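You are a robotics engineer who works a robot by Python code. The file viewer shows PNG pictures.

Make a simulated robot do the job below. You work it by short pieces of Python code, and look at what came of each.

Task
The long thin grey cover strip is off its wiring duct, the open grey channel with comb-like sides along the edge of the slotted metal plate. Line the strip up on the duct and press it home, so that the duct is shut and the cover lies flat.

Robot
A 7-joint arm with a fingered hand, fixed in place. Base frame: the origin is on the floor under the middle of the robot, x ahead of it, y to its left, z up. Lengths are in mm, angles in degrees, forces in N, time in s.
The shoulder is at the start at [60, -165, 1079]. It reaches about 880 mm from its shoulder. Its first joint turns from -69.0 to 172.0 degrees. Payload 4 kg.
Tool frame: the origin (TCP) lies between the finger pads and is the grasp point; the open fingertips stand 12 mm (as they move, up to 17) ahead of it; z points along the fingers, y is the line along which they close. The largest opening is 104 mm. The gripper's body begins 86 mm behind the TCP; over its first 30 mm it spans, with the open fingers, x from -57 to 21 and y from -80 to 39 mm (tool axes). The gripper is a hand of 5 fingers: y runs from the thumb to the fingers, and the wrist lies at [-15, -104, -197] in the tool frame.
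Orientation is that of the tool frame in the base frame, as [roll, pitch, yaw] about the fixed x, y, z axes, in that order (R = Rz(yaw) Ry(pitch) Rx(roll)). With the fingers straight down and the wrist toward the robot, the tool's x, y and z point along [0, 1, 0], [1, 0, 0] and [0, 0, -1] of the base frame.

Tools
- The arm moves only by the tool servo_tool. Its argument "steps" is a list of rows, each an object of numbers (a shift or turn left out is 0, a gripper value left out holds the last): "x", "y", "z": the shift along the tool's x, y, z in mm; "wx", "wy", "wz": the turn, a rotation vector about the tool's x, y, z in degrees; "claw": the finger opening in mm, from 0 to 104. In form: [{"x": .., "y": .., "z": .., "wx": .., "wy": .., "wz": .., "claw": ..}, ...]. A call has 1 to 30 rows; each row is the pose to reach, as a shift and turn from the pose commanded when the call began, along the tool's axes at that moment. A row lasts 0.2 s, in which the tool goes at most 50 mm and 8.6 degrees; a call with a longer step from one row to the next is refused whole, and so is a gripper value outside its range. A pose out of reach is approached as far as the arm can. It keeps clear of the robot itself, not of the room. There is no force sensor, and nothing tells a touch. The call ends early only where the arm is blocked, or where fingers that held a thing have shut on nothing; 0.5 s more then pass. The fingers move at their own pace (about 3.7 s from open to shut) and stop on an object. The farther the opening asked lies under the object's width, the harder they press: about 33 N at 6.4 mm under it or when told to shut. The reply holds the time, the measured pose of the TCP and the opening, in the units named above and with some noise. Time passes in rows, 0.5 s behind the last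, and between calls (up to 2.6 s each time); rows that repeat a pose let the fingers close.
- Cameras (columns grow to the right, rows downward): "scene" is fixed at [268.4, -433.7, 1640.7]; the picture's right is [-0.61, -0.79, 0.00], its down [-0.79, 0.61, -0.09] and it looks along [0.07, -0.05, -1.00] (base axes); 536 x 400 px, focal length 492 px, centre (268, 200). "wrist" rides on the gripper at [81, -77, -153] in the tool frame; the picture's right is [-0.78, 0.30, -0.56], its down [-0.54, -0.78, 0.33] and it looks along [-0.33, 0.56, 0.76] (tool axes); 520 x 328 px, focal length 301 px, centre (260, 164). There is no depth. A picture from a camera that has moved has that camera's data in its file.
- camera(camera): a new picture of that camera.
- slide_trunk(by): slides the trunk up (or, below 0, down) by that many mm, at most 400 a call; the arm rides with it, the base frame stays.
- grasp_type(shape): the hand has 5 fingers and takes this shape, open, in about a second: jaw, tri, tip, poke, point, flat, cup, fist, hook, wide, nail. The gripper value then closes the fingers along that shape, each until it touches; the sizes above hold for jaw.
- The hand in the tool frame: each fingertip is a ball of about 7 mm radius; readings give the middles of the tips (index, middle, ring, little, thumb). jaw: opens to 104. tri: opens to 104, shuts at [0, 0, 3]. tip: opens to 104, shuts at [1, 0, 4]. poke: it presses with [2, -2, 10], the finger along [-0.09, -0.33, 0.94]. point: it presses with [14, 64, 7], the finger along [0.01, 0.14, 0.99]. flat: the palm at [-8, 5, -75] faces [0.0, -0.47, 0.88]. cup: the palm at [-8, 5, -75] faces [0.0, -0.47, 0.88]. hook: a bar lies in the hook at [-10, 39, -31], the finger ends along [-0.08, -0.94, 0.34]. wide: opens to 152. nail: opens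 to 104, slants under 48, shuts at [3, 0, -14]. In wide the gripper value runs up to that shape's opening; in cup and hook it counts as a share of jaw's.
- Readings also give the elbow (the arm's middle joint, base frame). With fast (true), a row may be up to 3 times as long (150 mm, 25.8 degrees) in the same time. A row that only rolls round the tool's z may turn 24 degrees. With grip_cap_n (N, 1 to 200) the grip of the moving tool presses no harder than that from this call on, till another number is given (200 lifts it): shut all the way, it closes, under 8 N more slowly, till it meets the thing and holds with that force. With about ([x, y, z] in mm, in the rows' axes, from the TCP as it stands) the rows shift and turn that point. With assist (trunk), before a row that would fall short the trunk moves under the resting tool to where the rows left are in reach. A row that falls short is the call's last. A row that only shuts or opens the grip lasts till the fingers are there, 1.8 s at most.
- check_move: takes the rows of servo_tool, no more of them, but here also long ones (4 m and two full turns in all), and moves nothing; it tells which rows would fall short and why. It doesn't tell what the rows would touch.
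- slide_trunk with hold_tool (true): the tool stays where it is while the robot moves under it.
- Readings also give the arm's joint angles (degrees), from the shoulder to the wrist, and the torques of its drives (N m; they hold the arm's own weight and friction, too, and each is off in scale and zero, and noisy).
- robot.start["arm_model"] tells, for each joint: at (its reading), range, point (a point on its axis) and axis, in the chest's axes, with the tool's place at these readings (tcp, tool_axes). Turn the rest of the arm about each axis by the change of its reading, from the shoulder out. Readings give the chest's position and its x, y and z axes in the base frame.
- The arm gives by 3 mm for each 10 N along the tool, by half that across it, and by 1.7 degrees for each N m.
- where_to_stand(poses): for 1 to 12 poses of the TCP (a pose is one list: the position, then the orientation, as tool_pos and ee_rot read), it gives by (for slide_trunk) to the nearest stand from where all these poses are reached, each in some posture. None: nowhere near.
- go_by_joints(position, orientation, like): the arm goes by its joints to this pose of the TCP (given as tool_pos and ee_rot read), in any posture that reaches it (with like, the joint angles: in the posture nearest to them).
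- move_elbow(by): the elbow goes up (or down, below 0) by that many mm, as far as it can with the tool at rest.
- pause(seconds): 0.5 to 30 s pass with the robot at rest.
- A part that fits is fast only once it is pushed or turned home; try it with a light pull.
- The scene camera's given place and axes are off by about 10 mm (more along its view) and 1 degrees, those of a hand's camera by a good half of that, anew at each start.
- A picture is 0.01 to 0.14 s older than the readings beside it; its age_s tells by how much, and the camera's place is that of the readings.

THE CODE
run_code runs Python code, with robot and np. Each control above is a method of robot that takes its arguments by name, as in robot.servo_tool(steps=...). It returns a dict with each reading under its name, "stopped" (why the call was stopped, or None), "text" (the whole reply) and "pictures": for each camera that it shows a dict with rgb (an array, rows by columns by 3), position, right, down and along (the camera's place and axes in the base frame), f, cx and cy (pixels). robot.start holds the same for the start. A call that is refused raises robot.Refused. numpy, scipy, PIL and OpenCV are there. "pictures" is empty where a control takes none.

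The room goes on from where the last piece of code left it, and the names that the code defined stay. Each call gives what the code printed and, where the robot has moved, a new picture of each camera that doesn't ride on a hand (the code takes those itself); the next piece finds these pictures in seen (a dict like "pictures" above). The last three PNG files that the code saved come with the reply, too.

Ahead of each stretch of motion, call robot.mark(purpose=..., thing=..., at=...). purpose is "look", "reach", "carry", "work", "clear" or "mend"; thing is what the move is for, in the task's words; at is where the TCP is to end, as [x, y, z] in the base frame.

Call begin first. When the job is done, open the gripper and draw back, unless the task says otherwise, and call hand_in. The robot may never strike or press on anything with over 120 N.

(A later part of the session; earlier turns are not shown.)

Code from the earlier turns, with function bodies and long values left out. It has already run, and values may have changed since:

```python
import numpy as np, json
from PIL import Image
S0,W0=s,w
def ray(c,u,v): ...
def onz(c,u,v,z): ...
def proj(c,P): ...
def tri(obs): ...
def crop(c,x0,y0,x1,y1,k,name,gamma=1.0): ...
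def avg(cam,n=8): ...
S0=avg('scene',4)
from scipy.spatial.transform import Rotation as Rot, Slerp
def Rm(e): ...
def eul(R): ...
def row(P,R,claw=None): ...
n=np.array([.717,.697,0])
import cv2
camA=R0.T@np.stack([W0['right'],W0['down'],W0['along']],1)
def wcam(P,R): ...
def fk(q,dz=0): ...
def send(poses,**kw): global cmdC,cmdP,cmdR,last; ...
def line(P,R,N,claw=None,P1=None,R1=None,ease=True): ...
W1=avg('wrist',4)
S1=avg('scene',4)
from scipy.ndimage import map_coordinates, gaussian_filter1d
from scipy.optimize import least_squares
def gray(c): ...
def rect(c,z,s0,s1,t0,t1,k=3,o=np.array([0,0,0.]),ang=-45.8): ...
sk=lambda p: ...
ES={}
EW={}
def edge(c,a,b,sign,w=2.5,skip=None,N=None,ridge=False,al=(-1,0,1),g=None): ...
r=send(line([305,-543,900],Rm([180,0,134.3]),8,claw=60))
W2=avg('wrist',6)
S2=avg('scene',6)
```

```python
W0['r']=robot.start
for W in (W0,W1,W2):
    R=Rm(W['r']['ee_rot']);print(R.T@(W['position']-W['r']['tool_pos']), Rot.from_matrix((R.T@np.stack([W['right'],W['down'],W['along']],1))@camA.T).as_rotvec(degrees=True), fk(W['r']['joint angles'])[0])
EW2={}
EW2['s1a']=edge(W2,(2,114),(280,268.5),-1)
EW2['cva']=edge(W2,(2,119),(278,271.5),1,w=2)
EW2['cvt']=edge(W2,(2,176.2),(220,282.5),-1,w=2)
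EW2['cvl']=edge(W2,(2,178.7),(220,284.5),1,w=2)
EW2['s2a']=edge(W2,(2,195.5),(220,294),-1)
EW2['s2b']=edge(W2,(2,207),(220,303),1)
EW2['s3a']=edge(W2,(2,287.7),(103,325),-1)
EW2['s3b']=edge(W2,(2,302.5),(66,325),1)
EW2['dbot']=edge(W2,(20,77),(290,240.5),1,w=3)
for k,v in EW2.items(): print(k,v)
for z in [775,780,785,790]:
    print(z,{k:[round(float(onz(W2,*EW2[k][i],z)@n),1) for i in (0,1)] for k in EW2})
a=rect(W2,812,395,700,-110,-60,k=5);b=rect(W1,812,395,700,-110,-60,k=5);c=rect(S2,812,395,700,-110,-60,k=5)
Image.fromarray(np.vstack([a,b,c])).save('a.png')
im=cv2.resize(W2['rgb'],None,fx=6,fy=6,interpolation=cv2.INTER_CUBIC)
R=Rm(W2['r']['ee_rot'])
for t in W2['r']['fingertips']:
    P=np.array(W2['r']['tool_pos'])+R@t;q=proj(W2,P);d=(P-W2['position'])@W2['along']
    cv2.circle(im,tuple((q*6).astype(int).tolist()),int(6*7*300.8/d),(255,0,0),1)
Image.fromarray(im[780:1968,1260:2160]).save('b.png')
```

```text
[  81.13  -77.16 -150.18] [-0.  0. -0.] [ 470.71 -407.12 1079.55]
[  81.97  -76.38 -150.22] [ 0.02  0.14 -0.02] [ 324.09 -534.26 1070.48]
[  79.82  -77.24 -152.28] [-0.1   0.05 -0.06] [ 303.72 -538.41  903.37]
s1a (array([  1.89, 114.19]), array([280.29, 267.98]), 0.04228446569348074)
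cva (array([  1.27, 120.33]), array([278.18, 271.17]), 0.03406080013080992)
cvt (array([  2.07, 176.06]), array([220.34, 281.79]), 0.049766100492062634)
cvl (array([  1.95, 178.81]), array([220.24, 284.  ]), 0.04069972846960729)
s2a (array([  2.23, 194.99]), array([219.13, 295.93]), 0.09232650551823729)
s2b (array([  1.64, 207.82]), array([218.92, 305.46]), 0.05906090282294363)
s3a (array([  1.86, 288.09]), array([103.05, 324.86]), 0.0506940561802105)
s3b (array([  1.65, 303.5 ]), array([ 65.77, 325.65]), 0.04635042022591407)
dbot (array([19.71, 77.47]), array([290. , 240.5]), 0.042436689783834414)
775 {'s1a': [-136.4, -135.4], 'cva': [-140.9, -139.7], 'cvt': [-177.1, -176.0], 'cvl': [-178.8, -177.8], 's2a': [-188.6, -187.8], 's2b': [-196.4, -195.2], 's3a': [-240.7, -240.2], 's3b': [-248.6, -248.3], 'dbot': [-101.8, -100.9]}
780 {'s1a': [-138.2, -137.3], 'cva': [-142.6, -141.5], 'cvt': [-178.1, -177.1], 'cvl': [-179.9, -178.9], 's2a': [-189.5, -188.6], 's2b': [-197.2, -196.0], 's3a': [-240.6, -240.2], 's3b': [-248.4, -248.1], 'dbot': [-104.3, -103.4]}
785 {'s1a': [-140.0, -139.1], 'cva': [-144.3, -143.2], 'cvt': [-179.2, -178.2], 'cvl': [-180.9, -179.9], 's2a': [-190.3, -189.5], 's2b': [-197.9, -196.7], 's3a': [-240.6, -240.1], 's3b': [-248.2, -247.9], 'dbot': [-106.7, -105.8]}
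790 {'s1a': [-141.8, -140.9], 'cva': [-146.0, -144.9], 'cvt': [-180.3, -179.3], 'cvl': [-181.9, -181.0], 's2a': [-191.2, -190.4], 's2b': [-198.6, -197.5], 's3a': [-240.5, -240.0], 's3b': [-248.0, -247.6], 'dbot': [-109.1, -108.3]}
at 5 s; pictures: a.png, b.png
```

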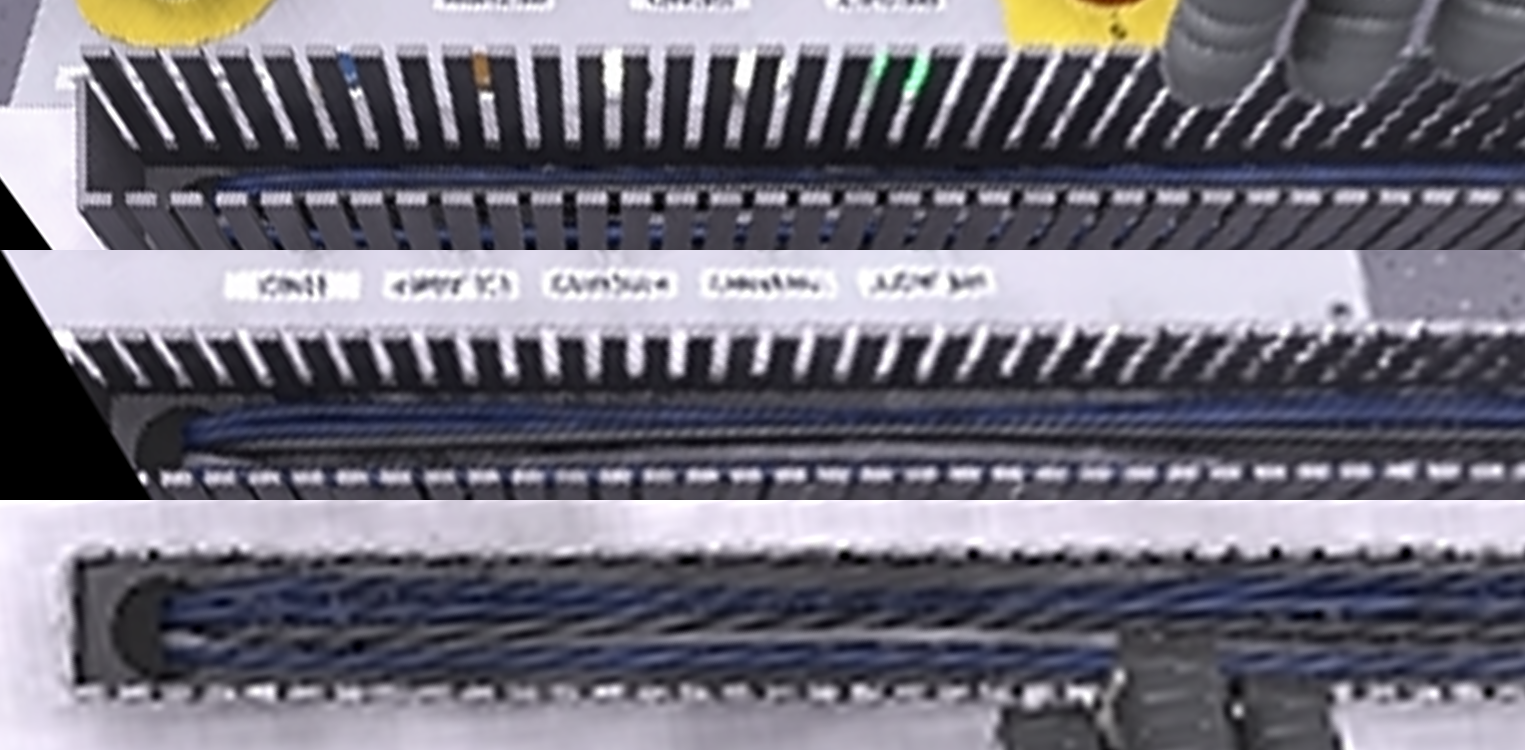

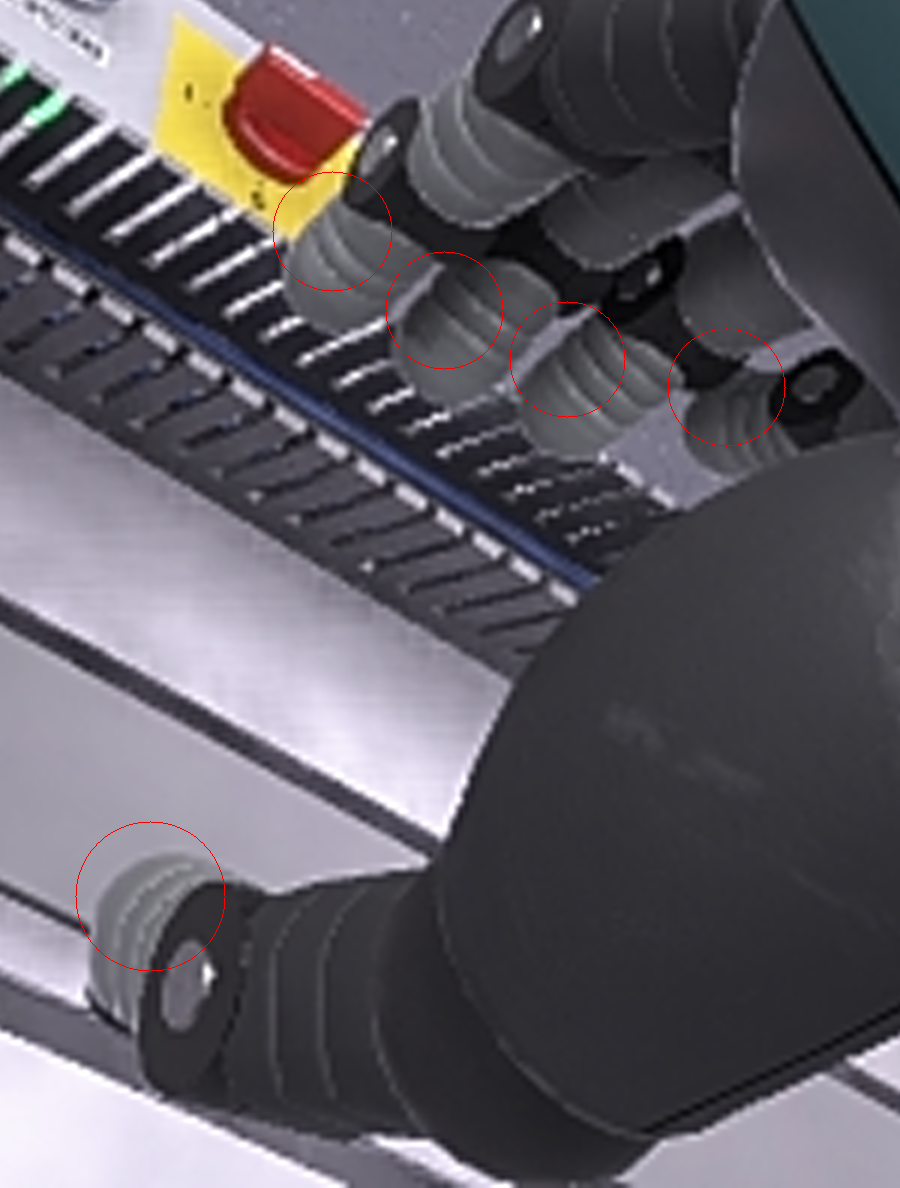

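```python
from scipy.signal import find_peaks
U0=np.array([np.cos(np.radians(-45.8)),np.sin(np.radians(-45.8)),0]);N0=np.array([-U0[1],U0[0],0]);Z=np.array([0,0,1.])
def teeth(c,z,sa,ta,sb,tb,sign=1):
    A=proj(c,U0*sa+N0*ta+Z*z);B=proj(c,U0*sb+N0*tb+Z*z)
    A,B,e=edge(c,A,B,1,w=1.5,ridge=True,al=(-3,-2,-1,0,1,2,3))
    PA,PB=onz(c,*A,z),onz(c,*B,z);L=np.linalg.norm(PB-PA);ss=np.arange(0,L,.1)
    P=PA+ss[:,None]*(PB-PA)/L;q=proj(c,P);pr=map_coordinates(gray(c),[q[:,1]-.5,q[:,0]-.5],order=1,mode='nearest')
    pr=gaussian_filter1d(pr,20)-gaussian_filter1d(pr,50);pk=find_peaks(sign*pr,distance=60)[0]
    return q[pk],P[pk]@U0,(A,B,e)
T2=teeth(W2,812,418,-100,715,-99.3);T1=teeth(W1,812,425,-105.6,830,-103.5);TS=teeth(S2,812,412,-98.3,590,-98.3);TS2=teeth(S2,812,670,-98.3,915,-98.3)
for T in (T2,T1,TS,TS2): print(T[1],np.diff(T[1]).round(1),T[2])
# slots in the scene picture
SL=[]
for k in range(1,9):
    t=-132-3.6-50*k
    A=proj(S0,U0*365+N0*t+Z*785);B=proj(S0,U0*800+N0*t+Z*785)
    for c,sk in ((S0,lambda p:p[1]>200+(p[0]-280)*.55-15),(S2,lambda p:125<p[1]<270 or (p[0]>395 and p[1]>125))):
        try:
            e=edge(c,A,B,-1,w=3,skip=sk);f_=edge(c,A,B,1,w=3,skip=sk)
            print(k,(e[0]+f_[0])/2,(e[1]+f_[1])/2,np.linalg.norm(e[0]-f_[0]).round(2),round(e[2],2),round(f_[2],2))
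            SL.append((k,c is S0,(e[0]+f_[0])/2,(e[1]+f_[1])/2))
        except Exception as ex: print(k,ex)
```

```text
[423.1 432.1 441.2 450.4 459.3 468.3 477.4 486.5 495.3 504.3 513.4 522.2
 531.2 539.9 549.2 558.1 567.1 575.9 584.9 593.8 603.  611.6 620.6 629.5
 638.5 647.4 656.1 665.2 674.  682.6 691.8 701.4] [9.  9.1 9.2 8.9 9.  9.1 9.1 8.8 9.  9.1 8.8 9.  8.7 9.3 8.9 9.  8.8 9.
 8.9 9.2 8.6 9.  8.9 9.  8.9 8.7 9.1 8.8 8.6 9.2 9.6] (array([28.48, 54.21]), array([313.41, 234.94]), 0.13981957790299437)
[430.14 438.84 447.84 456.54 465.34 473.94 482.84 491.64 500.54 509.34
 518.04 526.54 535.54 544.14 552.94 561.64 570.34 579.34 587.84 596.54
 605.04 614.24 622.94 631.54 640.04 648.94 657.64 666.14 674.94 683.64
 692.84 701.04 709.64 718.44 727.14 735.64 744.24 752.84 761.54 769.94
 778.74 787.34 796.44 803.64 813.84] [ 8.7  9.   8.7  8.8  8.6  8.9  8.8  8.9  8.8  8.7  8.5  9.   8.6  8.8
  8.7  8.7  9.   8.5  8.7  8.5  9.2  8.7  8.6  8.5  8.9  8.7  8.5  8.8
  8.7  9.2  8.2  8.6  8.8  8.7  8.5  8.6  8.6  8.7  8.4  8.8  8.6  9.1
  7.2 10.2] (array([  2.41, 164.55]), array([286.84, 280.16]), 0.08382653738594618)
[421.78 430.68 439.18 446.88 456.08 465.48 471.48 481.08 490.88 500.08
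 507.28 516.38 525.78 533.78 542.08 550.78 559.68 567.78 576.58 585.78] [8.9 8.5 7.7 9.2 9.4 6.  9.6 9.8 9.2 7.2 9.1 9.4 8.  8.3 8.7 8.9 8.1 8.8
 9.2] (array([253.68, 294.96]), array([268.81, 189.47]), 0.05550115586803404)
[680.62 688.12 697.02 706.32 714.12 722.62 731.92 740.12 748.52 757.62
 766.12 774.22 783.12 792.32 799.72 808.62 818.22 825.12 834.32 843.62
 851.32 860.12 869.52 877.32 885.62 895.22 902.62 911.32] [7.5 8.9 9.3 7.8 8.5 9.3 8.2 8.4 9.1 8.5 8.1 8.9 9.2 7.4 8.9 9.6 6.9 9.2
 9.3 7.7 8.8 9.4 7.8 8.3 9.6 7.4 8.7] (array([275.4 , 143.35]), array([294.96,   6.85]), 0.06614992515445015)
1 [301.23 328.4 ] [334.12  82.17] 4.11 0.12 0.13
1 [301.28 328.41] [334.13  82.17] 4.36 0.11 0.12
2 [330.38 332.64] [361.97  86.04] 4.27 0.11 0.13
2 [330.39 332.64] [361.97  86.04] 4.27 0.13 0.1
3 [359.48 336.88] [389.81  89.91] 4.2 0.11 0.11
3 [359.58 336.89] [389.81  89.91] 4.18 0.13 0.12
4 [388.78 341.14] [417.68  93.78] 4.08 0.12 0.1
4 [388.8  341.14] [417.66  93.78] 4.13 0.11 0.09
5 [418.08 345.4 ] [445.58  97.66] 3.99 0.11 0.11
5 [419.07 345.51] [445.54  97.66] 5.3 0.11 0.09
6 [447.37 349.66] [473.58 101.55] 4.06 0.12 0.1
6 [447.43 349.67] [473.59 101.55] 6.33 0.12 0.11
7 [476.78 353.93] [501.59 105.45] 4.11 0.11 0.1
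7 [477.9  354.05] [501.56 105.44] 7.74 0.12 0.1
8 [506.09 358.2 ] [529.71 109.35] 3.89 0.12 0.11
8 [502.57 357.86] [529.77 109.36] 4.61 0.07 0.06
at 5 s; pictures: none, as the robot has not moved
```

```python
camT=np.array([81.0,-77.0,-151.0])
def corr_scene(c,x):
    A=Rot.from_rotvec(np.radians(x[3:6])).as_matrix()
    return dict(c,position=c['position']+x[:3],right=A@c['right'],down=A@c['down'],along=A@c['along'])
def tool_of(c):
    R=np.stack([c['right'],c['down'],c['along']],1)@camA.T; R=Rot.from_matrix(R).as_matrix()
    return c['position']-R@camT,R
def corr_wrist(c,x,e=np.zeros(6)):
    P,R=tool_of(c); P=P+e[:3];R=Rot.from_rotvec(np.radians(e[3:])).as_matrix()@R
    A=R@Rot.from_rotvec(np.radians(x[3:6])).as_matrix()@camA
    return dict(c,position=P+R@(camT+x[:3]),right=A[:,0],down=A[:,1],along=A[:,2],P=P,R=R)
def linres(c,P,d,pts):
    a,b=proj(c,[P-20*d,P+20*d]);t=(b-a)/np.linalg.norm(b-a);return [(np.array(p)-a)@[-t[1],t[0]] for p in pts]
sk=lambda p:128<p[1]<200
ES={}
ES['s1a']=edge(S2,(312.2,18),(269.5,330),1,skip=sk)
ES['cva']=edge(S2,(316.5,19),(267.5,373),-1,skip=sk,w=2)
ES['cvt']=edge(S2,(335.5,21),(293.2,335),-1,skip=sk,w=2)
ES['cvt2']=edge(S2,(292.3,342),(287.3,377),1,w=2)
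ES['cvn']=edge(S2,(269,377),(285,379.5),-1,w=2)
ES['cvf']=edge(S2,(318.5,15.2),(333,17.2),1,w=1.5)
ES['pn']=edge(S2,(228,328.3),(440,359.2),-1,w=2,skip=lambda p:268<p[0]<305)
for k,v in ES.items(): print(k,v)
pp={'white':((553,729),(22,950),(305,390),(465,219)),'green':((565,640),(181,892),(401,439),(572,296)),'blue':((579,554),(315,841),(490,484),(670,366)),'ready':((664.5,562.5),(353,960),(462,554),None),
'scr1':((573.5,406.5),(486,738),(627,533),None),'scr2':((730.5,412.5),(570,924),(607,664),None),
'y1':((573,502),(374,793),(541,500),(718,397)),'y2':((584,411),(487,754),(624,541),None),'y3':((668,415),(527,851),(613,606),None),'y4':((655,512),(414,899),(521,565),None),
'estop':((526,878),None,(126,277),(272,34))}
pp0=np.array([tri([(c,o[0]/3,o[1]/3) for c,o in zip((S2,W0,W1,W2),v) if o])[0] for v in pp.values()])
tips=[(W2,[6.0,37.1,3.9],(210+338/6,130+275/6)),(W2,[-11.1,36.7,3.6],(210+447/6,130+349/6)),(W2,[-26.9,38.2,-.5],(210+574/6,130+403/6)),(W2,[-.6,-37.6,3.1],(210+160/6,130+930/6))]
names=['th','z0','t1','pitch','sw','td','wd','hd','s0','tp','cth','tc','wc','hc','sn','sf','spn']
g0=np.array([-45.7,785,-142,50,7.5,-91,30,40,418,8.4,-45.7,-163,33.5,7,280,915,350])
def unpack(x):
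    x=x+0; G=dict(zip(names,x[:17]+g0));return G,x[17:23],x[23:29],x[29:47].reshape(3,6),pp0+x[47:].reshape(-1,3)
def dirs(a): 
    a=np.radians(a);return np.array([np.cos(a),np.sin(a),0]),np.array([-np.sin(a),np.cos(a),0])
C0=U0*600
def res(x,parts=False):
    G,xs,xw,e,PP=unpack(x);S=corr_scene(S2,xs);Ws=[corr_wrist(c,xw,e[i]) for i,c in enumerate((W0,W1,W2))]
    uu,nn=dirs(G['th']);cu,cn=dirs(G['cth']);z0=G['z0']
    pl=lambda t,z,s=600:C0+uu*(s-600)+nn*t+Z*z
    cv=lambda t,z,s=600:C0+cu*(s-600)+cn*t+Z*z
    L={}
    for k in (1,2,3):
        L[f's{k}a']=(pl(G['t1']-(k-1)*G['pitch']+G['sw']/2,z0),uu);L[f's{k}b']=(pl(G['t1']-(k-1)*G['pitch']-G['sw']/2,z0),uu)
    L['cva']=(cv(G['tc']+G['wc']/2,z0+G['hc']),cu);L['cvt']=L['cvt2']=(cv(G['tc']-G['wc']/2,z0+G['hc']),cu);L['cvl']=(cv(G['tc']-G['wc']/2,z0),cu);L['cvb']=(cv(G['tc']-G['wc']/2,z0+G['hc']/2),cu)
    L['dbot']=(pl(G['td']-G['wd']/2,z0),uu);L['cvn']=(cv(G['tc'],z0+G['hc'],G['sn']),cn);L['cvf']=(cv(G['tc'],z0+G['hc'],G['sf']),cn);L['pn']=(pl(-200,z0,G['spn']),nn)
    o={}
    for nm,c,E in (('S',S,ES),('W1',Ws[1],EW),('W2',Ws[2],EW2)):
        for k,v in E.items(): o[nm+k]=np.array(linres(c,*L[k],v[:2]))/.25
    o['SL']=np.concatenate([linres(S,pl(G['t1']-k*G['pitch'],z0),uu,(a,b)) for k,is0,a,b in SL if is0])/.25
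    zt=z0+G['hd'];tn=G['td']-G['wd']/2+.9
    for nm,c,T,i0,sg in (('T2',Ws[2],T2[0][:-1],1,.6),('T1',Ws[1],T1[0][:-2],1,.6),('TS',S,TS[0],1,1),('TS2',S,TS2[0],31,1)):
        o[nm]=(proj(c,[pl(tn,zt,G['s0']+(i+i0)*G['tp']) for i in range(len(T))])-T).ravel()/sg
    o['far']=(proj(Ws[2],[pl(G['td']+G['wd']/2-.9,zt,G['s0']+i*G['tp']) for i in range(4)])-(np.array([(708,272),(862,375),(1017,479),(1170,582)])/14+[0,10])).ravel()/.6
    o['pts']=np.concatenate([(proj(c,P)-np.array(ob)/3)/(1.5 if k in('estop','white') else .5) for P,(k,v) in zip(PP,pp.items()) for c,ob in zip([S]+Ws,v) if ob])
    o['tips']=np.concatenate([(proj(Ws[2],Ws[2]['P']+Ws[2]['R']@t)-q)/1.0 for c,t,q in tips])
    o['prior']=np.concatenate([xs/[10,10,15,1,1,1],xw/[4,4,4,.5,.5,.5],(e/[.5,.5,.5,.1,.1,.1]).ravel()])
    return o if parts else np.concatenate(list(o.values()))
F=least_squares(res,np.ones(47+pp0.size)*.01,loss='soft_l1')
G,xs,xw,e,PP=unpack(F.x);sd=np.sqrt(np.diag(np.linalg.inv(F.jac.T@F.jac)))
for i,k in enumerate(names): print(k,round(G[k],2),'+-',round(sd[i],2))
print(xs,sd[17:23]);print(xw,sd[23:29]);print(e)
print({k:round(float(np.sqrt(np.mean(v**2))),2) for k,v in res(F.x,True).items()})
```

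```text
s1a (array([312.7 ,  18.07]), array([269.2 , 329.96]), 0.12757444538968543)
cva (array([316.61,  19.02]), array([267.41, 372.99]), 0.10551453200108887)
cvt (array([335.5,  21. ]), array([293.26, 335.01]), 0.1446483979379834)
cvt2 (array([291.97, 341.95]), array([287.11, 376.97]), 0.1097622768630152)
cvn (array([268.92, 377.51]), array([284.96, 379.77]), 0.11570332769799632)
cvf (array([318.55,  14.85]), array([333.04,  16.9 ]), 0.09330821313914059)
pn (array([227.99, 328.34]), array([440.01, 359.16]), 0.1296943652614233)
th -44.9 +- 0.44
z0 793.22 +- 2.28
t1 -142.48 +- 1.83
pitch 49.68 +- 0.25
sw 7.42 +- 0.11
td -91.1 +- 1.8
wd 29.76 +- 0.35
hd 36.95 +- 0.5
s0 418.09 +- 2.1
tp 8.46 +- 0.04
cth -44.94 +- 0.44
tc -162.39 +- 1.87
wc 33.45 +- 0.23
hc 7.64 +- 0.68
sn 282.3 +- 2.47
sf 917.29 +- 2.62
spn 350.8 +- 2.33
[ -6.7  -12.54   5.48   0.26  -0.29   0.84] [3.01 3.94 3.27 0.21 0.16 0.44]
[ 4.2   0.91 -3.92 -0.11 -0.64 -0.42] [1.5  1.29 1.89 0.24 0.16 0.43]
[[ 0.04 -0.   -0.07  0.   -0.02 -0.01]
 [-3.44  4.49  0.01 -0.14 -0.13 -0.07]
 [ 1.29 -1.5   0.05  0.06  0.12  0.06]]
{'Ss1a': 0.46, 'Scva': 0.36, 'Scvt': 1.07, 'Scvt2': 0.36, 'Scvn': 0.22, 'Scvf': 0.21, 'Spn': 0.3, 'W1s1a': 0.77, 'W1cva': 0.04, 'W1cvb': 0.33, 'W1s2a': 0.95, 'W1s2b': 0.47, 'W1s3a': 0.18, 'W1dbot': 0.36, 'W2s1a': 0.46, 'W2cva': 0.28, 'W2cvt': 0.33, 'W2cvl': 0.13, 'W2s2a': 0.65, 'W2s2b': 0.36, 'W2s3a': 0.49, 'W2s3b': 0.33, 'W2dbot': 0.16, 'SL': 0.44, 'T2': 0.19, 'T1': 0.25, 'TS': 0.45, 'TS2': 0.25, 'far': 0.3, 'pts': 2.35, 'tips': 0.71, 'prior': 2.29}
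at 5 s; pictures: none, as the robot has not moved
```

```python
import inspect
T1o=T1
best=None
_res=res
def res2(x,parts=False,i1=2):
    o=_res(x,True)
    G,xs,xw,e,PP=unpack(x);uu,nn=dirs(G['th']);c=corr_wrist(W1,xw,e[1]);T=T1[0][:-2]
    o['T1']=(proj(c,[C0+uu*(G['s0']+(i+i1)*G['tp']-600)+nn*(G['td']-G['wd']/2+.9)+Z*(G['z0']+G['hd']) for i in range(len(T))])-T).ravel()/.6
    return o if parts else np.concatenate(list(o.values()))
print(F.cost)
F=least_squares(res2,np.ones(47+pp0.size)*.01,loss='soft_l1');print(F.cost)
G,xs,xw,e,PP=unpack(F.x);sd=np.sqrt(np.diag(np.linalg.inv(F.jac.T@F.jac)))
for i,k in enumerate(names): print(k,round(G[k],2),'+-',round(sd[i],2))
print(xs,sd[17:23]);print(xw,sd[23:29]);print(e)
o=res2(F.x,True);print({k:round(float(np.sqrt(np.mean(v**2))),2) for k,v in o.items()}); print(o['pts'],o['tips'])
```

```text
113.21825250278066
23.101898008633082
th -44.87 +- 0.36
z0 791.19 +- 1.94
t1 -141.44 +- 1.36
pitch 49.76 +- 0.22
sw 7.41 +- 0.11
td -89.94 +- 1.37
wd 29.81 +- 0.34
hd 36.97 +- 0.44
s0 416.3 +- 1.81
tp 8.47 +- 0.03
cth -44.89 +- 0.36
tc -161.38 +- 1.38
wc 33.47 +- 0.21
hc 7.8 +- 0.64
sn 281.94 +- 2.24
sf 916.7 +- 1.93
spn 350.28 +- 2.08
[-5.9  -6.42  2.37 -0.08 -0.24  0.9 ] [2.84 2.54 3.35 0.17 0.15 0.36]
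[ 3.17  1.69 -2.65 -0.1  -0.6  -0.47] [1.18 1.52 1.99 0.2  0.13 0.36]
[[-0.11 -0.02  0.03 -0.    0.03  0.01]
 [ 0.79 -0.26  0.09  0.03 -0.17 -0.04]
 [-0.38  0.3  -0.13 -0.02  0.06  0.02]]
{'Ss1a': 0.01, 'Scva': 0.14, 'Scvt': 1.15, 'Scvt2': 0.3, 'Scvn': 0.19, 'Scvf': 0.14, 'Spn': 0.18, 'W1s1a': 0.46, 'W1cva': 0.16, 'W1cvb': 0.39, 'W1s2a': 0.57, 'W1s2b': 0.36, 'W1s3a': 0.24, 'W1dbot': 0.3, 'W2s1a': 0.45, 'W2cva': 0.17, 'W2cvt': 0.09, 'W2cvl': 0.15, 'W2s2a': 0.72, 'W2s2b': 0.27, 'W2s3a': 0.57, 'W2s3b': 0.39, 'W2dbot': 0.09, 'SL': 0.15, 'T2': 0.19, 'T1': 0.13, 'TS': 0.27, 'TS2': 0.2, 'far': 0.28, 'pts': 0.51, 'tips': 0.79, 'prior': 0.65}
[-0.39  0.04 -0.12  0.25  0.12 -0.08  0.14  0.29  0.3   0.98 -0.09 -0.06
  0.41 -0.44  0.2   0.45  0.04  0.22  0.08  0.07  0.27 -0.6  -0.11  0.35
 -0.28  0.37 -0.06  0.08  0.38  0.32  0.76 -0.17 -0.91 -0.08  0.74 -0.12
 -0.08  0.14 -0.22  0.06  0.38  0.19 -0.77  0.58  0.29  0.16 -0.77 -0.57
  0.67  1.14  1.44 -0.27 -0.07 -0.36 -0.25 -0.63 -0.23  0.36  1.36 -0.24
 -0.94 -0.05 -1.01 -1.76 -0.05  0.51 -0.54  0.08 -0.02  0.28  0.07  0.18
  0.09 -0.05] [-0.16 -0.8   0.    0.03 -0.89 -0.82  0.58  1.59]
at 5 s; pictures: none, as the robot has not moved
```

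```python
uu,nn=dirs(G['th']);cu,cn=dirs(G['cth'])
Wc=corr_wrist(W1,xw,e[1])
for px,z in (((305+1120/15,280+320/15),G['z0']+G['hd']),((305+870/15,280+320/15),G['z0']),((305+840/15,280+550/15),G['z0'])):
    P=onz(Wc,*px,z)-C0;print('far end s,t',P@uu+600,P@nn)
mid=C0+cu*((G['sn']+G['sf'])/2-600)+cn*G['tc'];print(mid)
robot.mark(purpose='reach',thing='grey cover strip',at=[float(mid[0]),float(mid[1]),801])
r=robot.grasp_type(shape='tri');print(r['text'])
for W in (W0,W1,W2): P,R=tool_of(W);print(P,eul(R))
```

```text
far end s,t 1050.5466774901547 -74.91037782137114
far end s,t 1048.339393107563 -76.0371172852836
far end s,t 1044.1829803956473 -105.29040931543551
[ 303.93 -543.99    0.  ]
clock: 5.9
tool_pos: [303.2, -541.8, 900.0]
ee_rot: [-179.7, 0.2, 134.0]
opening: 97.0
shape: tri
fingertips: [[9.0, 58.0, 3.2], [-9.6, 58.7, 4.0], [-25.6, -6.4, -50.4], [-36.8, -9.5, -57.0], [0.0, -58.6, 2.7]]
joint angles: [65.5, 114.3, -73.7, 91.5, 134.8, -70.4, -74.4]
joint torques: [1.73, 6.67, 6.08, -0.93, 0.74, 0.27, 0.06]
elbow: [-47.7, -483.4, 1136.1]
trunk travel left (down, up): [-574.0, 336.0]
chest position: [0.5, -4.2, 1079.1]
chest axes: [[1.0, 0.0, -0.0002], [0.0, 1.0, 0.0046], [0.0002, -0.0046, 1.0]]
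[ 471.54 -410.97 1077.08] [-179.9   -0.2   90. ]
[ 323.21 -538.76 1067.41] [-179.88   -0.24  129.12]
[ 303.96 -542.33  901.04] [-179.8     0.15  134.06]
at 6 s; pictures: scene
```

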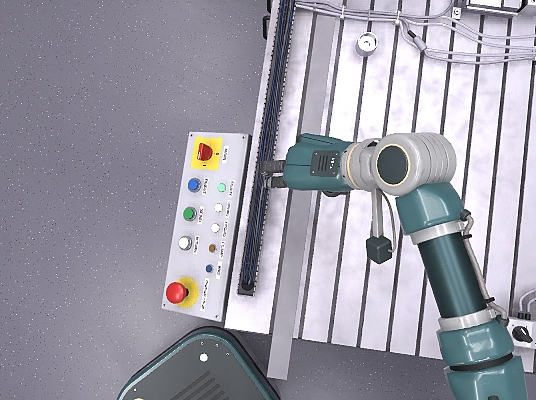

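```python
W2t=avg('wrist',4);W2t['r']=r
off=np.array([1.4,-0.7,0])
Rg=Rm([179.85,-0.1,135.2])
r=send(line(mid+off+Z*818,Rg,13,claw=50))
W3=avg('wrist',6);S3=avg('scene',4);W3['r']=r
P,R=tool_of(W3);print(P,eul(R))
def overlay(c,C,segs,name,k=3,box=None,tips=None,gamma=1):
    a=(255*(c['rgb']/255.)**gamma).astype(np.uint8)
    im=cv2.resize(a,None,fx=k,fy=k,interpolation=cv2.INTER_CUBIC)
    for A,B,col in segs:
        pts=np.linspace(A,B,60);pts=pts[(pts-C['position'])@C['along']>30]
        if len(pts)>1: cv2.polylines(im,[((proj(C,pts)*k-.5)*16).round().astype(np.int32)],False,col,1,cv2.LINE_AA,4)
    for t in (tips or []):
        P=C['P']+C['R']@t;q=proj(C,P);d=(P-C['position'])@C['along']
        cv2.circle(im,tuple((q*k).astype(int).tolist()),int(k*7*C['f']/d),(255,0,0),1)
    if box: im=im[box[1]*k:box[3]*k,box[0]*k:box[2]*k]
    Image.fromarray(im).save(name)
def PL(s,t,z): return C0+uu*(s-600)+nn*t+Z*z
segs=[(PL(300,G['tc']+d*G['wc']/2,G['z0']+G['hc']),PL(900,G['tc']+d*G['wc']/2,G['z0']+G['hc']),(0,255,0)) for d in (-1,1)]
overlay(W3,corr_wrist(W3,xw),segs,'a.png',tips=r['fingertips'])
```

```text
cmd [ 305.33 -544.69  818.  ] [179.85, -0.1, 135.2] stopped None
clock: 11.0
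tool_pos: [304.0, -544.8, 819.2]
ee_rot: [-179.9, 0.1, 135.0]
opening: 49.2
shape: tri
fingertips: [[9.6, 31.1, 3.9], [-8.2, 31.6, 4.6], [-25.2, -6.8, -55.5], [-37.3, -8.6, -62.0], [0.4, -32.8, 2.6]]
joint angles: [66.0, 110.7, -86.7, 89.6, 137.8, -61.1, -83.9]
joint torques: [1.7, 6.5, 5.62, -0.84, 0.72, 0.25, -0.02]
elbow: [-32.8, -488.9, 1124.0]
joints allow a turn about the tool's z of: [100.0, -120.0]
trunk travel left (down, up): [-574.0, 336.0]
chest position: [0.6, -4.3, 1079.1]
chest axes: [[1.0, 0.0, -0.0003], [0.0, 1.0, 0.0046], [0.0003, -0.0046, 1.0]]
[ 303.02 -544.24  818.94] [-179.78   -0.04  135.01]
at 11 s; pictures: scene, a.png
```

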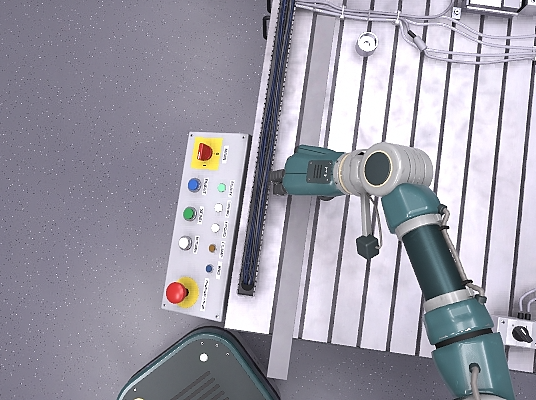

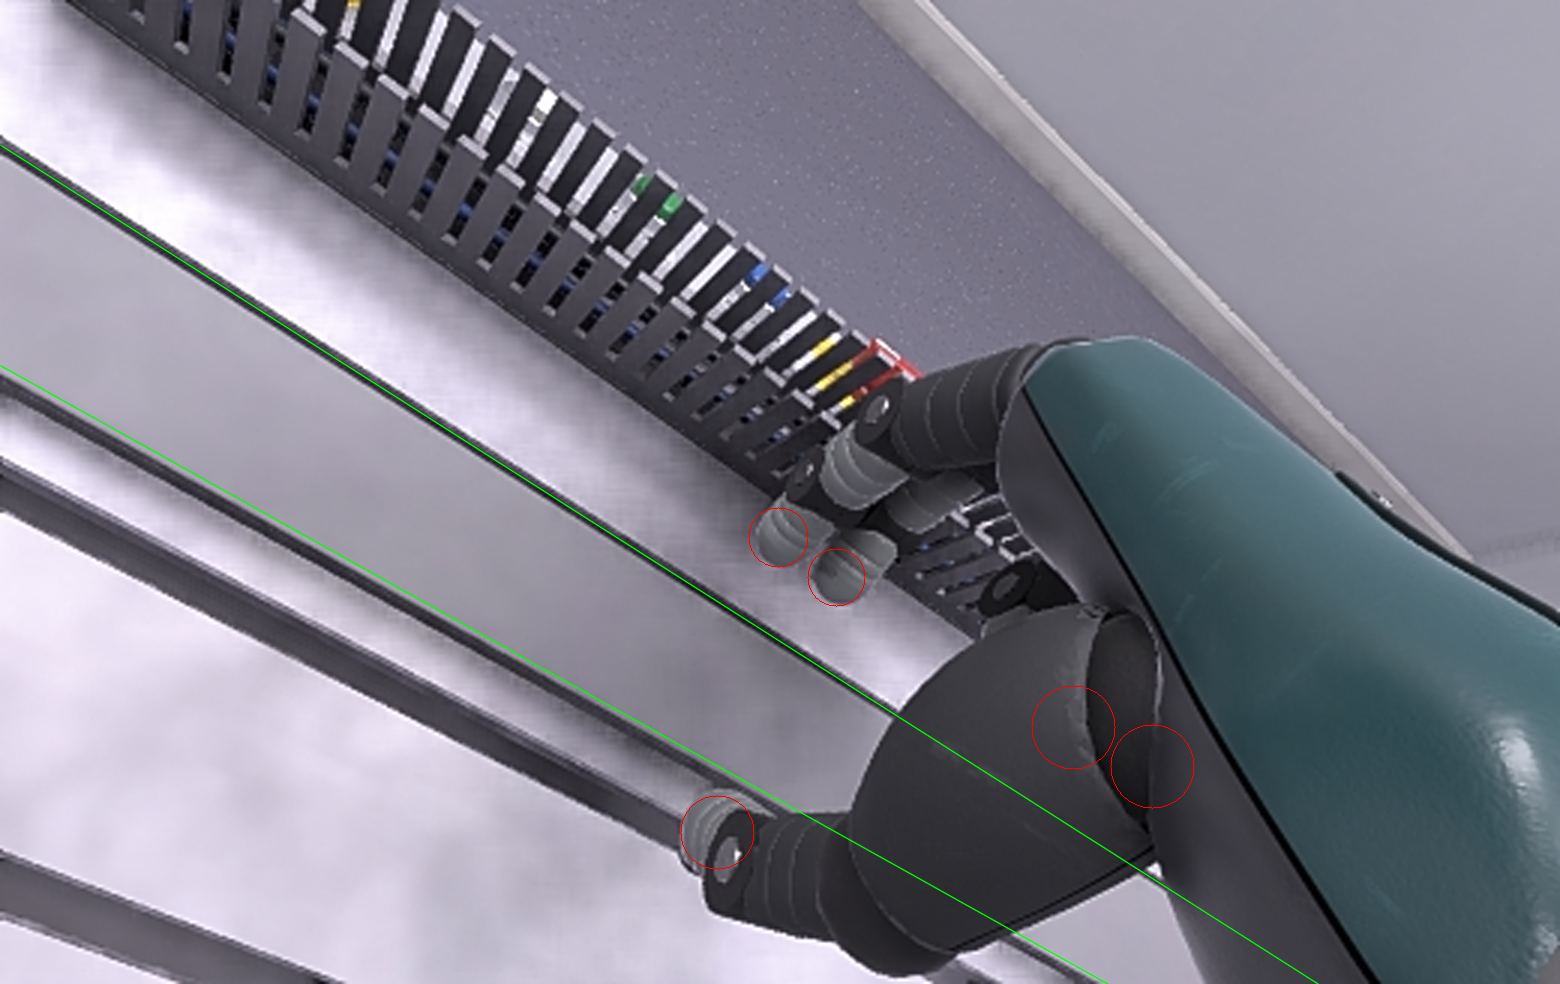

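```python
C=corr_wrist(W3,xw)
def medge(c,C,A,B,sign,**kw): return edge(c,proj(C,A),proj(C,B),sign,**kw)
z0=G['z0'];EW3={}
for k,t,z,sg,sa,sb in [('s1a',G['t1']+3.7,z0,-1,470,625),('cva',G['tc']+16.7-.8,z0+8,1,472,620),('cvt',G['tc']-16.7-.8,z0+8,-1,482,590),('cvl',G['tc']-16.7-.8,z0,1,482,590),('s2a',G['t1']-46.8,z0,-1,487,590),('s2b',G['t1']-54.3,z0,1,490,590),('s3a',G['t1']-96.8,z0,-1,508,545),('s3b',G['t1']-104.3,z0,1,510,530),('dbot',G['td']-15.5,z0,1,465,595)]:
    EW3[k]=medge(W3,C,PL(sa,t,z),PL(sb,t,z),sg,w=2.5);print(k,EW3[k])
for z in [786,788,790,792,796,798,800]:
    print(z,{k:[round(float((onz(C,*EW3[k][i],z)-C0)@nn),1) for i in (0,1)] for k in EW3})
print('cam t',(C['position']-C0)@nn,C['position'])
crop(W3,0,100,110,190,12,'a.png',.8)
```

```text
s1a (array([77.59, 94.85]), array([274.53, 220.76]), 0.03866208500753632)
cva (array([74.27, 98.05]), array([273.47, 224.18]), 0.03831765609384297)
cvt (array([ 51.13, 152.91]), array([223.08, 248.3 ]), 0.041800866385091395)
cvl (array([ 50.62, 158.08]), array([217.28, 249.65]), 0.054167179853243874)
s2a (array([ 47.95, 177.04]), array([211.68, 263.4 ]), 0.07833774592349696)
s2b (array([ 43.52, 192.18]), array([207.06, 274.77]), 0.06328597988555906)
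s3a (array([ 17.88, 290.17]), array([ 96.54, 320.57]), 0.042399764458572825)
s3b (array([  9.6, 309.7]), array([ 55.38, 326.28]), 0.006558068019467763)
dbot (array([102.35,  57.24]), array([257.58, 166.27]), 0.03492095185438249)
786 {'s1a': [-136.2, -136.1], 'cva': [-139.2, -139.1], 'cvt': [-175.0, -174.9], 'cvl': [-177.6, -177.6], 's2a': [-187.1, -187.2], 's2b': [-194.9, -194.7], 's3a': [-238.1, -238.1], 's3b': [-246.0, -246.0], 'dbot': [-102.6, -102.4]}
788 {'s1a': [-137.2, -137.2], 'cva': [-140.2, -140.2], 'cvt': [-175.6, -175.6], 'cvl': [-178.2, -178.2], 's2a': [-187.6, -187.7], 's2b': [-195.3, -195.2], 's3a': [-238.1, -238.1], 's3b': [-245.9, -245.9], 'dbot': [-104.1, -103.9]}
790 {'s1a': [-138.3, -138.2], 'cva': [-141.3, -141.2], 'cvt': [-176.3, -176.2], 'cvl': [-178.8, -178.9], 's2a': [-188.1, -188.2], 's2b': [-195.8, -195.6], 's3a': [-238.1, -238.1], 's3b': [-245.8, -245.8], 'dbot': [-105.5, -105.3]}
792 {'s1a': [-139.4, -139.3], 'cva': [-142.3, -142.2], 'cvt': [-177.0, -176.9], 'cvl': [-179.5, -179.5], 's2a': [-188.7, -188.8], 's2b': [-196.2, -196.1], 's3a': [-238.1, -238.1], 's3b': [-245.7, -245.7], 'dbot': [-106.9, -106.8]}
796 {'s1a': [-141.5, -141.5], 'cva': [-144.4, -144.3], 'cvt': [-178.3, -178.2], 'cvl': [-180.7, -180.7], 's2a': [-189.7, -189.8], 's2b': [-197.1, -197.0], 's3a': [-238.0, -238.0], 's3b': [-245.5, -245.5], 'dbot': [-109.8, -109.6]}
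798 {'s1a': [-142.6, -142.5], 'cva': [-145.5, -145.4], 'cvt': [-178.9, -178.9], 'cvl': [-181.4, -181.4], 's2a': [-190.3, -190.3], 's2b': [-197.6, -197.4], 's3a': [-238.0, -238.0], 's3b': [-245.4, -245.4], 'dbot': [-111.2, -111.1]}
800 {'s1a': [-143.7, -143.6], 'cva': [-146.5, -146.4], 'cvt': [-179.6, -179.5], 'cvl': [-182.0, -182.0], 's2a': [-190.8, -190.9], 's2b': [-198.0, -197.9], 's3a': [-238.0, -238.0], 's3b': [-245.3, -245.3], 'dbot': [-112.7, -112.5]}
cam t -236.73175442480883 [ 190.76 -537.66  972.95]
at 11 s; pictures: a.png
```

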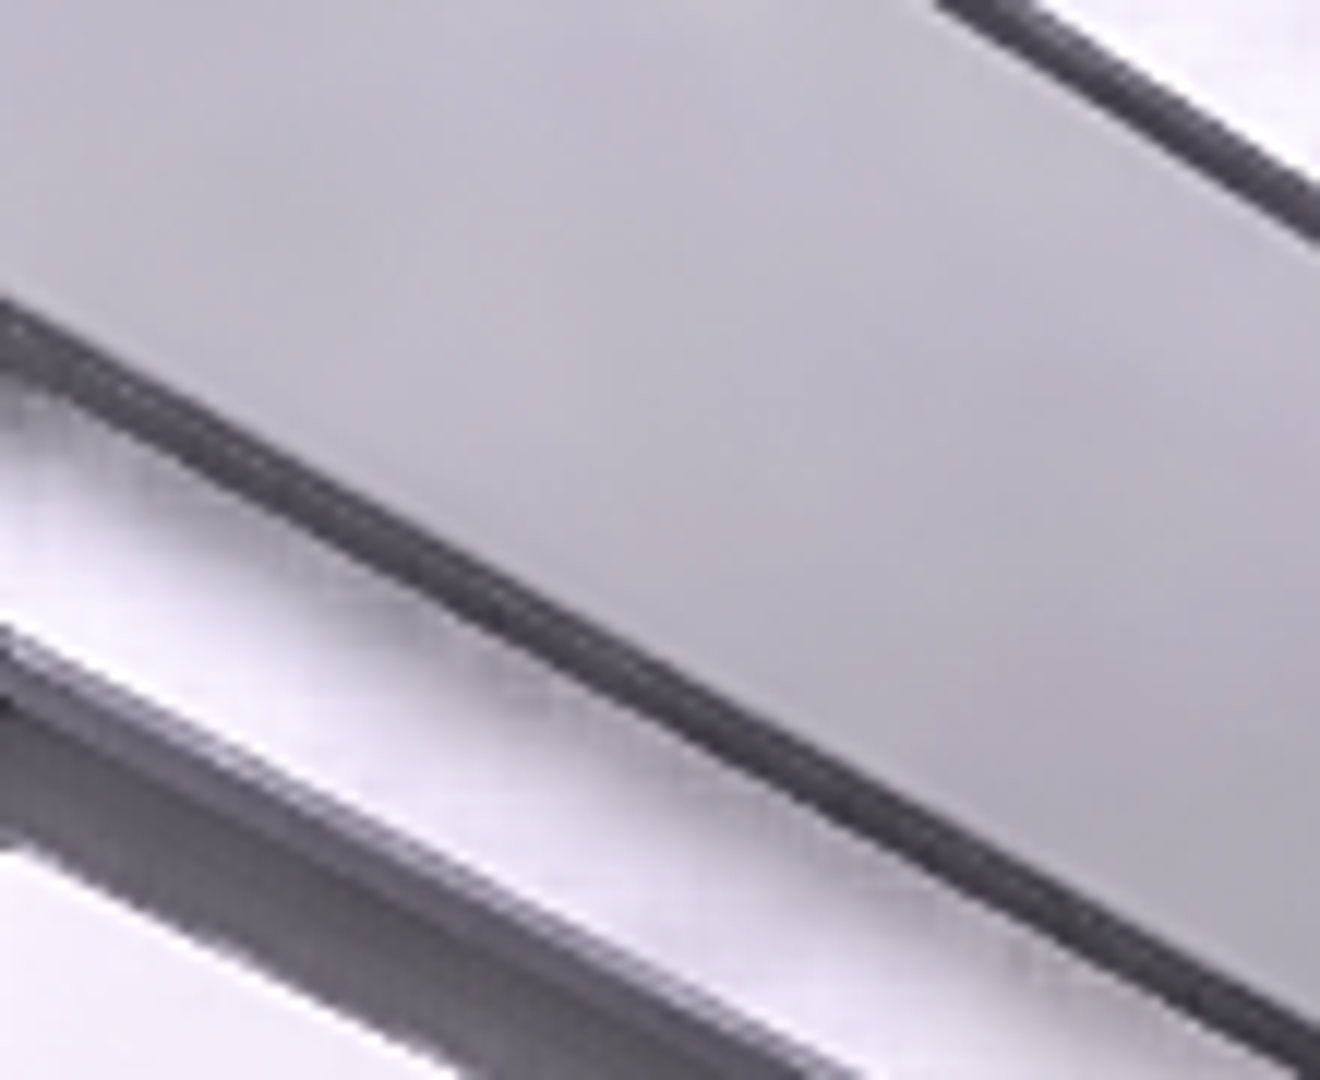

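```python
Pg=mid+off+Z*799.5
r=send(line(Pg,Rg,4,claw=50)+[(Pg,Rg,24),(Pg,Rg,24)])
W4=avg('wrist',6);S4=avg('scene',6);W4['r']=r
P,R=tool_of(W4);print(P,eul(R))
segs=[(PL(300,-162.2+d*16.7,798),PL(900,-162.2+d*16.7,798),(0,255,0)) for d in (-1,1)]
overlay(W4,corr_wrist(W4,xw),segs,'a.png',tips=r['fingertips'])
crop(W4,200,140,320,290,8,'b.png',.8)
```

```text
cmd [ 305.33 -544.69  799.5 ] [179.85, -0.1, 135.2] stopped None
clock: 13.5
tool_pos: [305.1, -544.1, 800.0]
ee_rot: [179.6, 0.0, 135.3]
opening: 18.3
shape: tri
fingertips: [[7.9, 9.4, 0.9], [-8.6, 5.6, -2.1], [-23.4, -6.4, -60.8], [-35.9, -7.0, -67.3], [2.1, 2.8, -4.6]]
joint angles: [66.3, 109.4, -89.9, 88.5, 139.4, -59.3, -86.7]
joint torques: [0.79, 7.1, 5.05, -0.72, 0.29, 0.28, 0.0]
elbow: [-24.9, -490.2, 1116.1]
joints allow a turn about the tool's z of: [100.0, -120.0]
trunk travel left (down, up): [-574.0, 336.0]
chest position: [0.7, -4.2, 1078.9]
chest axes: [[1.0, 0.0003, -0.0005], [-0.0003, 1.0, 0.0046], [0.0005, -0.0046, 1.0]]
[ 303.3  -542.61  799.14] [179.8   -0.16 135.34]
at 13 s; pictures: scene, a.png, b.png
```

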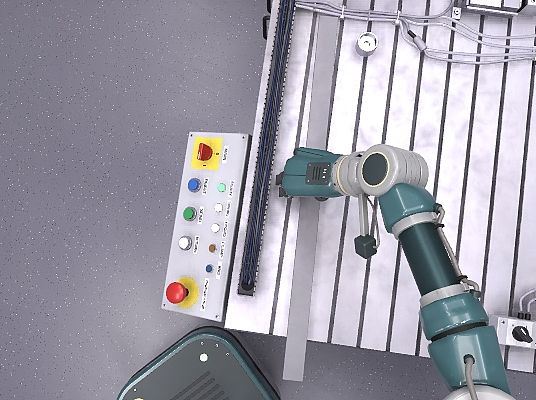

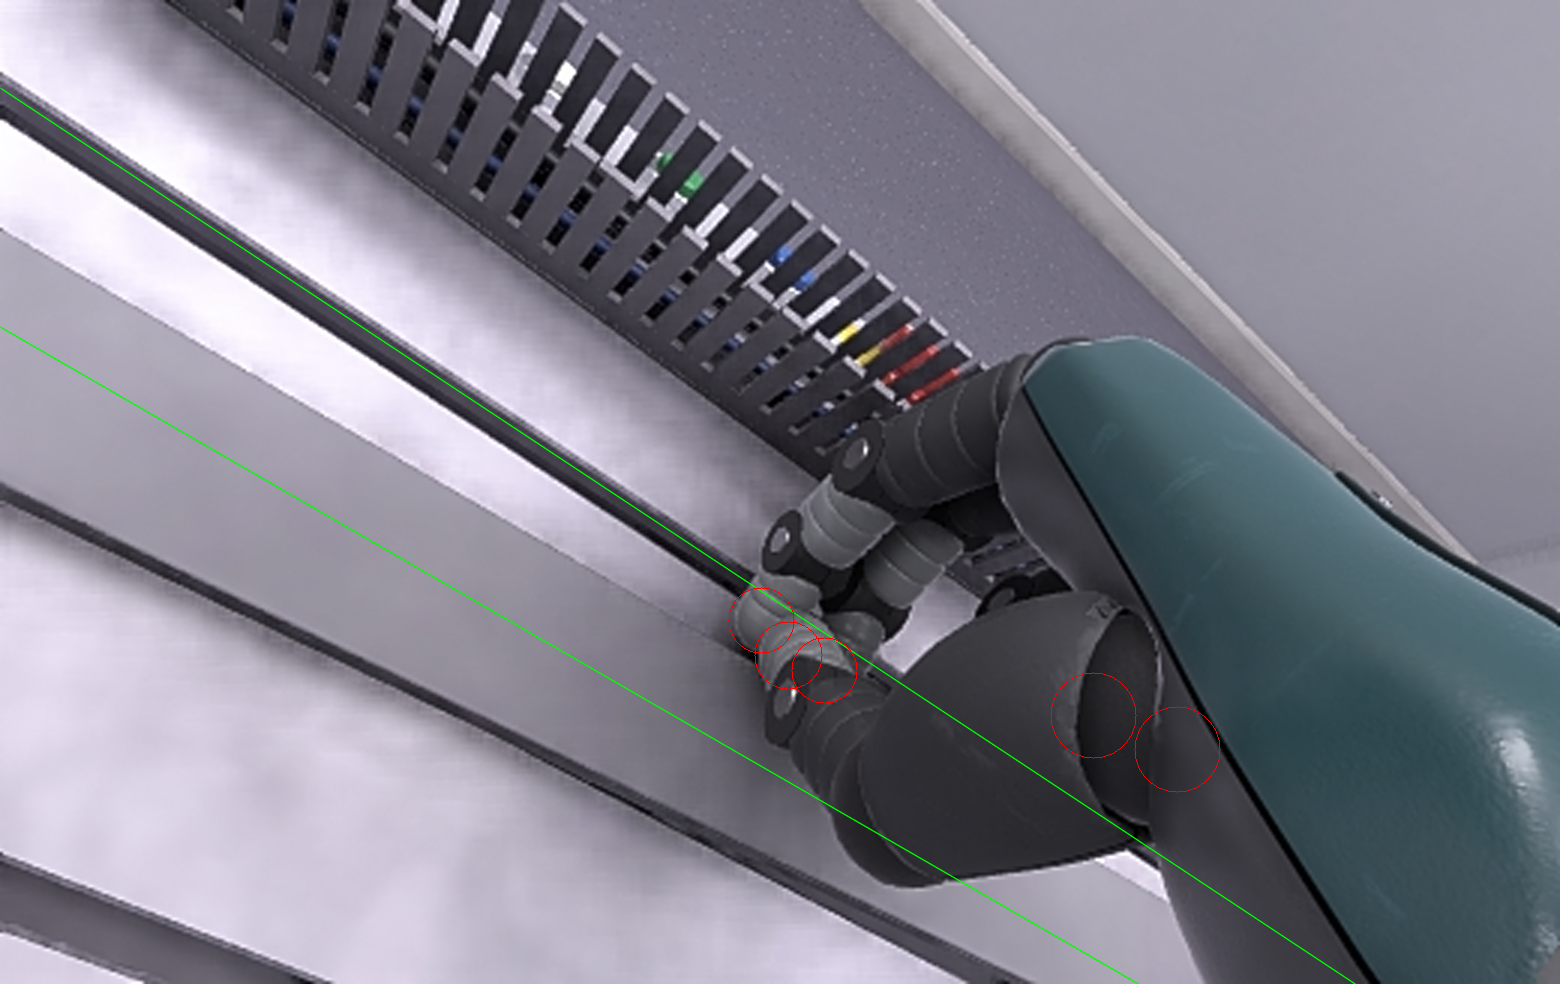

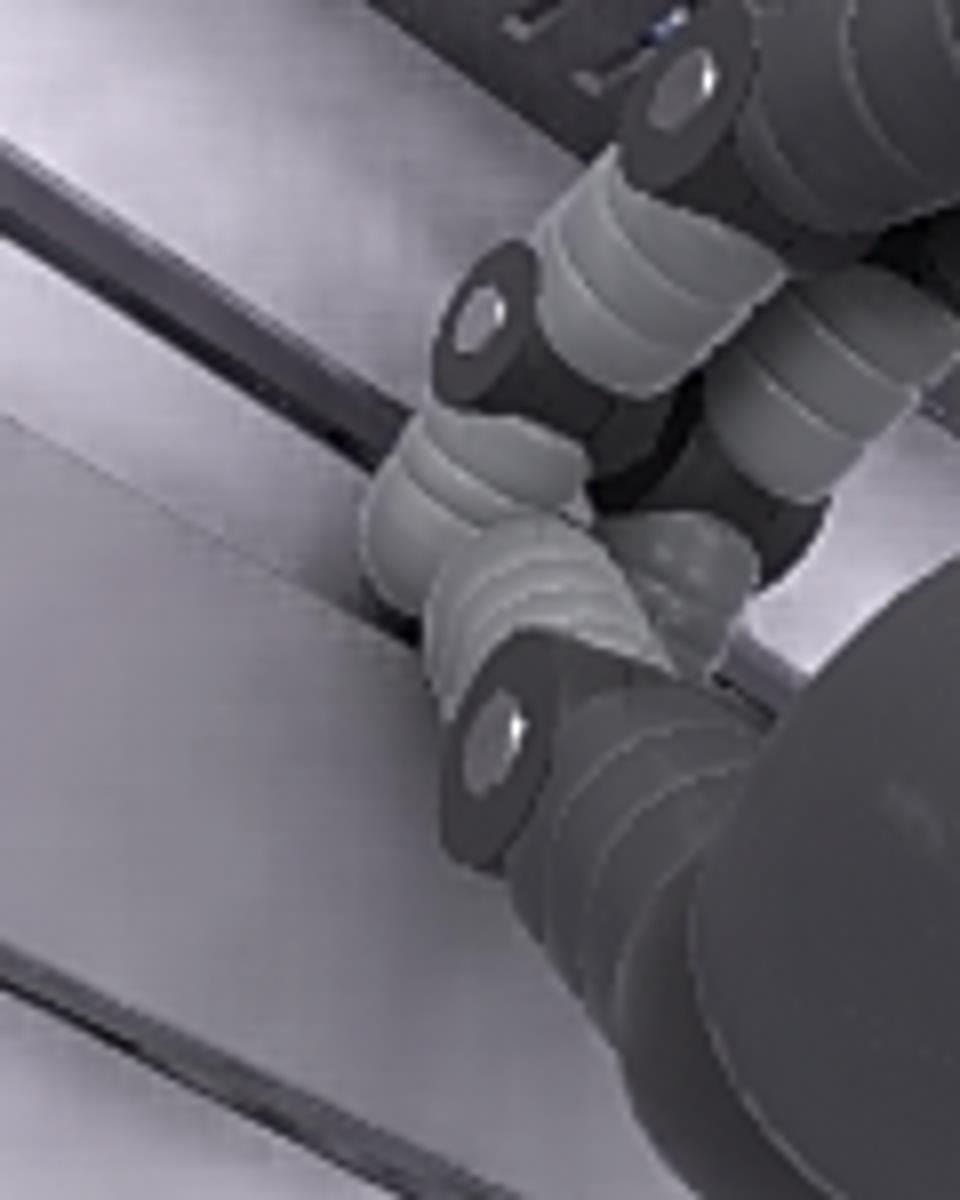

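```python
Sc=corr_scene(S2,xs)
def st(P): d=np.array(P)-C0;return np.array([d@uu+600,d@nn,P[2]])
sk=lambda p:140<p[1]<205
E=dict(a=edge(S4,(318.5,19),(284,375),-1*-1,skip=lambda p:sk(p) or p[1]>333,w=2.5),b=edge(S4,(337.5,21),(303,375),1,skip=lambda p:sk(p) or 205<p[1]<345,w=2.5),
 a2=edge(S4,(286.8,345),(283.7,377),-1,w=2),b2=edge(S4,(306,346),(303,378),1,w=2),n=edge(S4,(285,379.5),(301,381),-1,w=2),f=edge(S4,(320,15.5),(335,17),1,w=2))
for k,v in E.items(): print(k,v,st(onz(Sc,*v[0],799)),st(onz(Sc,*v[1],799)))
C=corr_wrist(W4,xw)
for k,v in dict(a=edge(W4,(2,77.5),(150,158),-1),b=edge(W4,(2,163),(330,323),-1),s=edge(W4,(2,25),(230,177),-1)).items(): print(k,v,st(onz(C,*v[0],798 if k!='s' else 790)),st(onz(C,*v[1],798 if k!='s' else 790)))
def intool(C,px,x):
    p,d=ray(C,px[0]/3,px[1]/3);p=C['R'].T@(p-C['P']);d=C['R'].T@d;return p+d*(x-p[0])/d[0]
C3=corr_wrist(W3,xw)
print('W3 index PIP,DIP',intool(C3,(878,408),16),intool(C3,(803,478),16),'thumb IP',intool(C3,(727,862),8))
print('W4 index PIP,DIP',intool(C,(857,455),15),intool(C,(782,540),14.5),'thumb IP',intool(C,(786,698),9.5))
crop(S4,230,0,400,400,4,'a.png')
```

```text
a (array([318.67,  19.02]), array([282.61, 374.87]), 0.14986788347762336) [ 909.13 -148.27  799.  ] [ 289.24 -169.95  799.  ]
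b (array([338.03,  21.05]), array([303.23, 375.02]), 0.24510708308462292) [ 910.24 -182.93  799.  ] [ 293.85 -203.97  799.  ]
a2 (array([286.07, 344.93]), array([282.77, 376.91]), 0.1099093356985203) [ 338.32 -168.94  799.  ] [ 286.01 -170.67  799.  ]
b2 (array([306.13, 346.01]), array([302.98, 378.  ]), 0.1297277624016046) [ 341.32 -202.43  799.  ] [ 289.02 -204.22  799.  ]
n (array([284.97, 379.77]), array([300.98, 381.25]), 0.09793829466239984) [ 281.94 -174.94  799.  ] [ 283.34 -201.62  799.  ]
f (array([320.03,  15.24]), array([335.  ,  16.96]), 0.08454542958183198) [ 916.43 -149.75  799.  ] [ 917.02 -176.62  799.  ]
a (array([ 2.1 , 77.32]), array([148.31, 161.1 ]), 0.13150454115840216) [ 449.47 -165.72  798.  ] [ 521.65 -162.92  798.  ]
b (array([  2.45, 162.07]), array([330.83, 321.3 ]), 0.06189723800491731) [ 473.77 -198.08  798.  ] [ 670.7  -191.25  798.  ]
s (array([ 1.98, 25.04]), array([229.96, 177.05]), 0.049997799739472645) [ 428.19 -138.12  790.  ] [ 570.05 -138.07  790.  ]
W3 index PIP,DIP [ 16.    46.86 -31.96] [ 16.    37.76 -10.43] thumb IP [  8.   -41.89 -17.98]
W4 index PIP,DIP [ 15.    36.66 -28.13] [14.5  22.79 -8.35] thumb IP [  9.5  -13.66 -22.08]
at 13 s; pictures: a.png
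```

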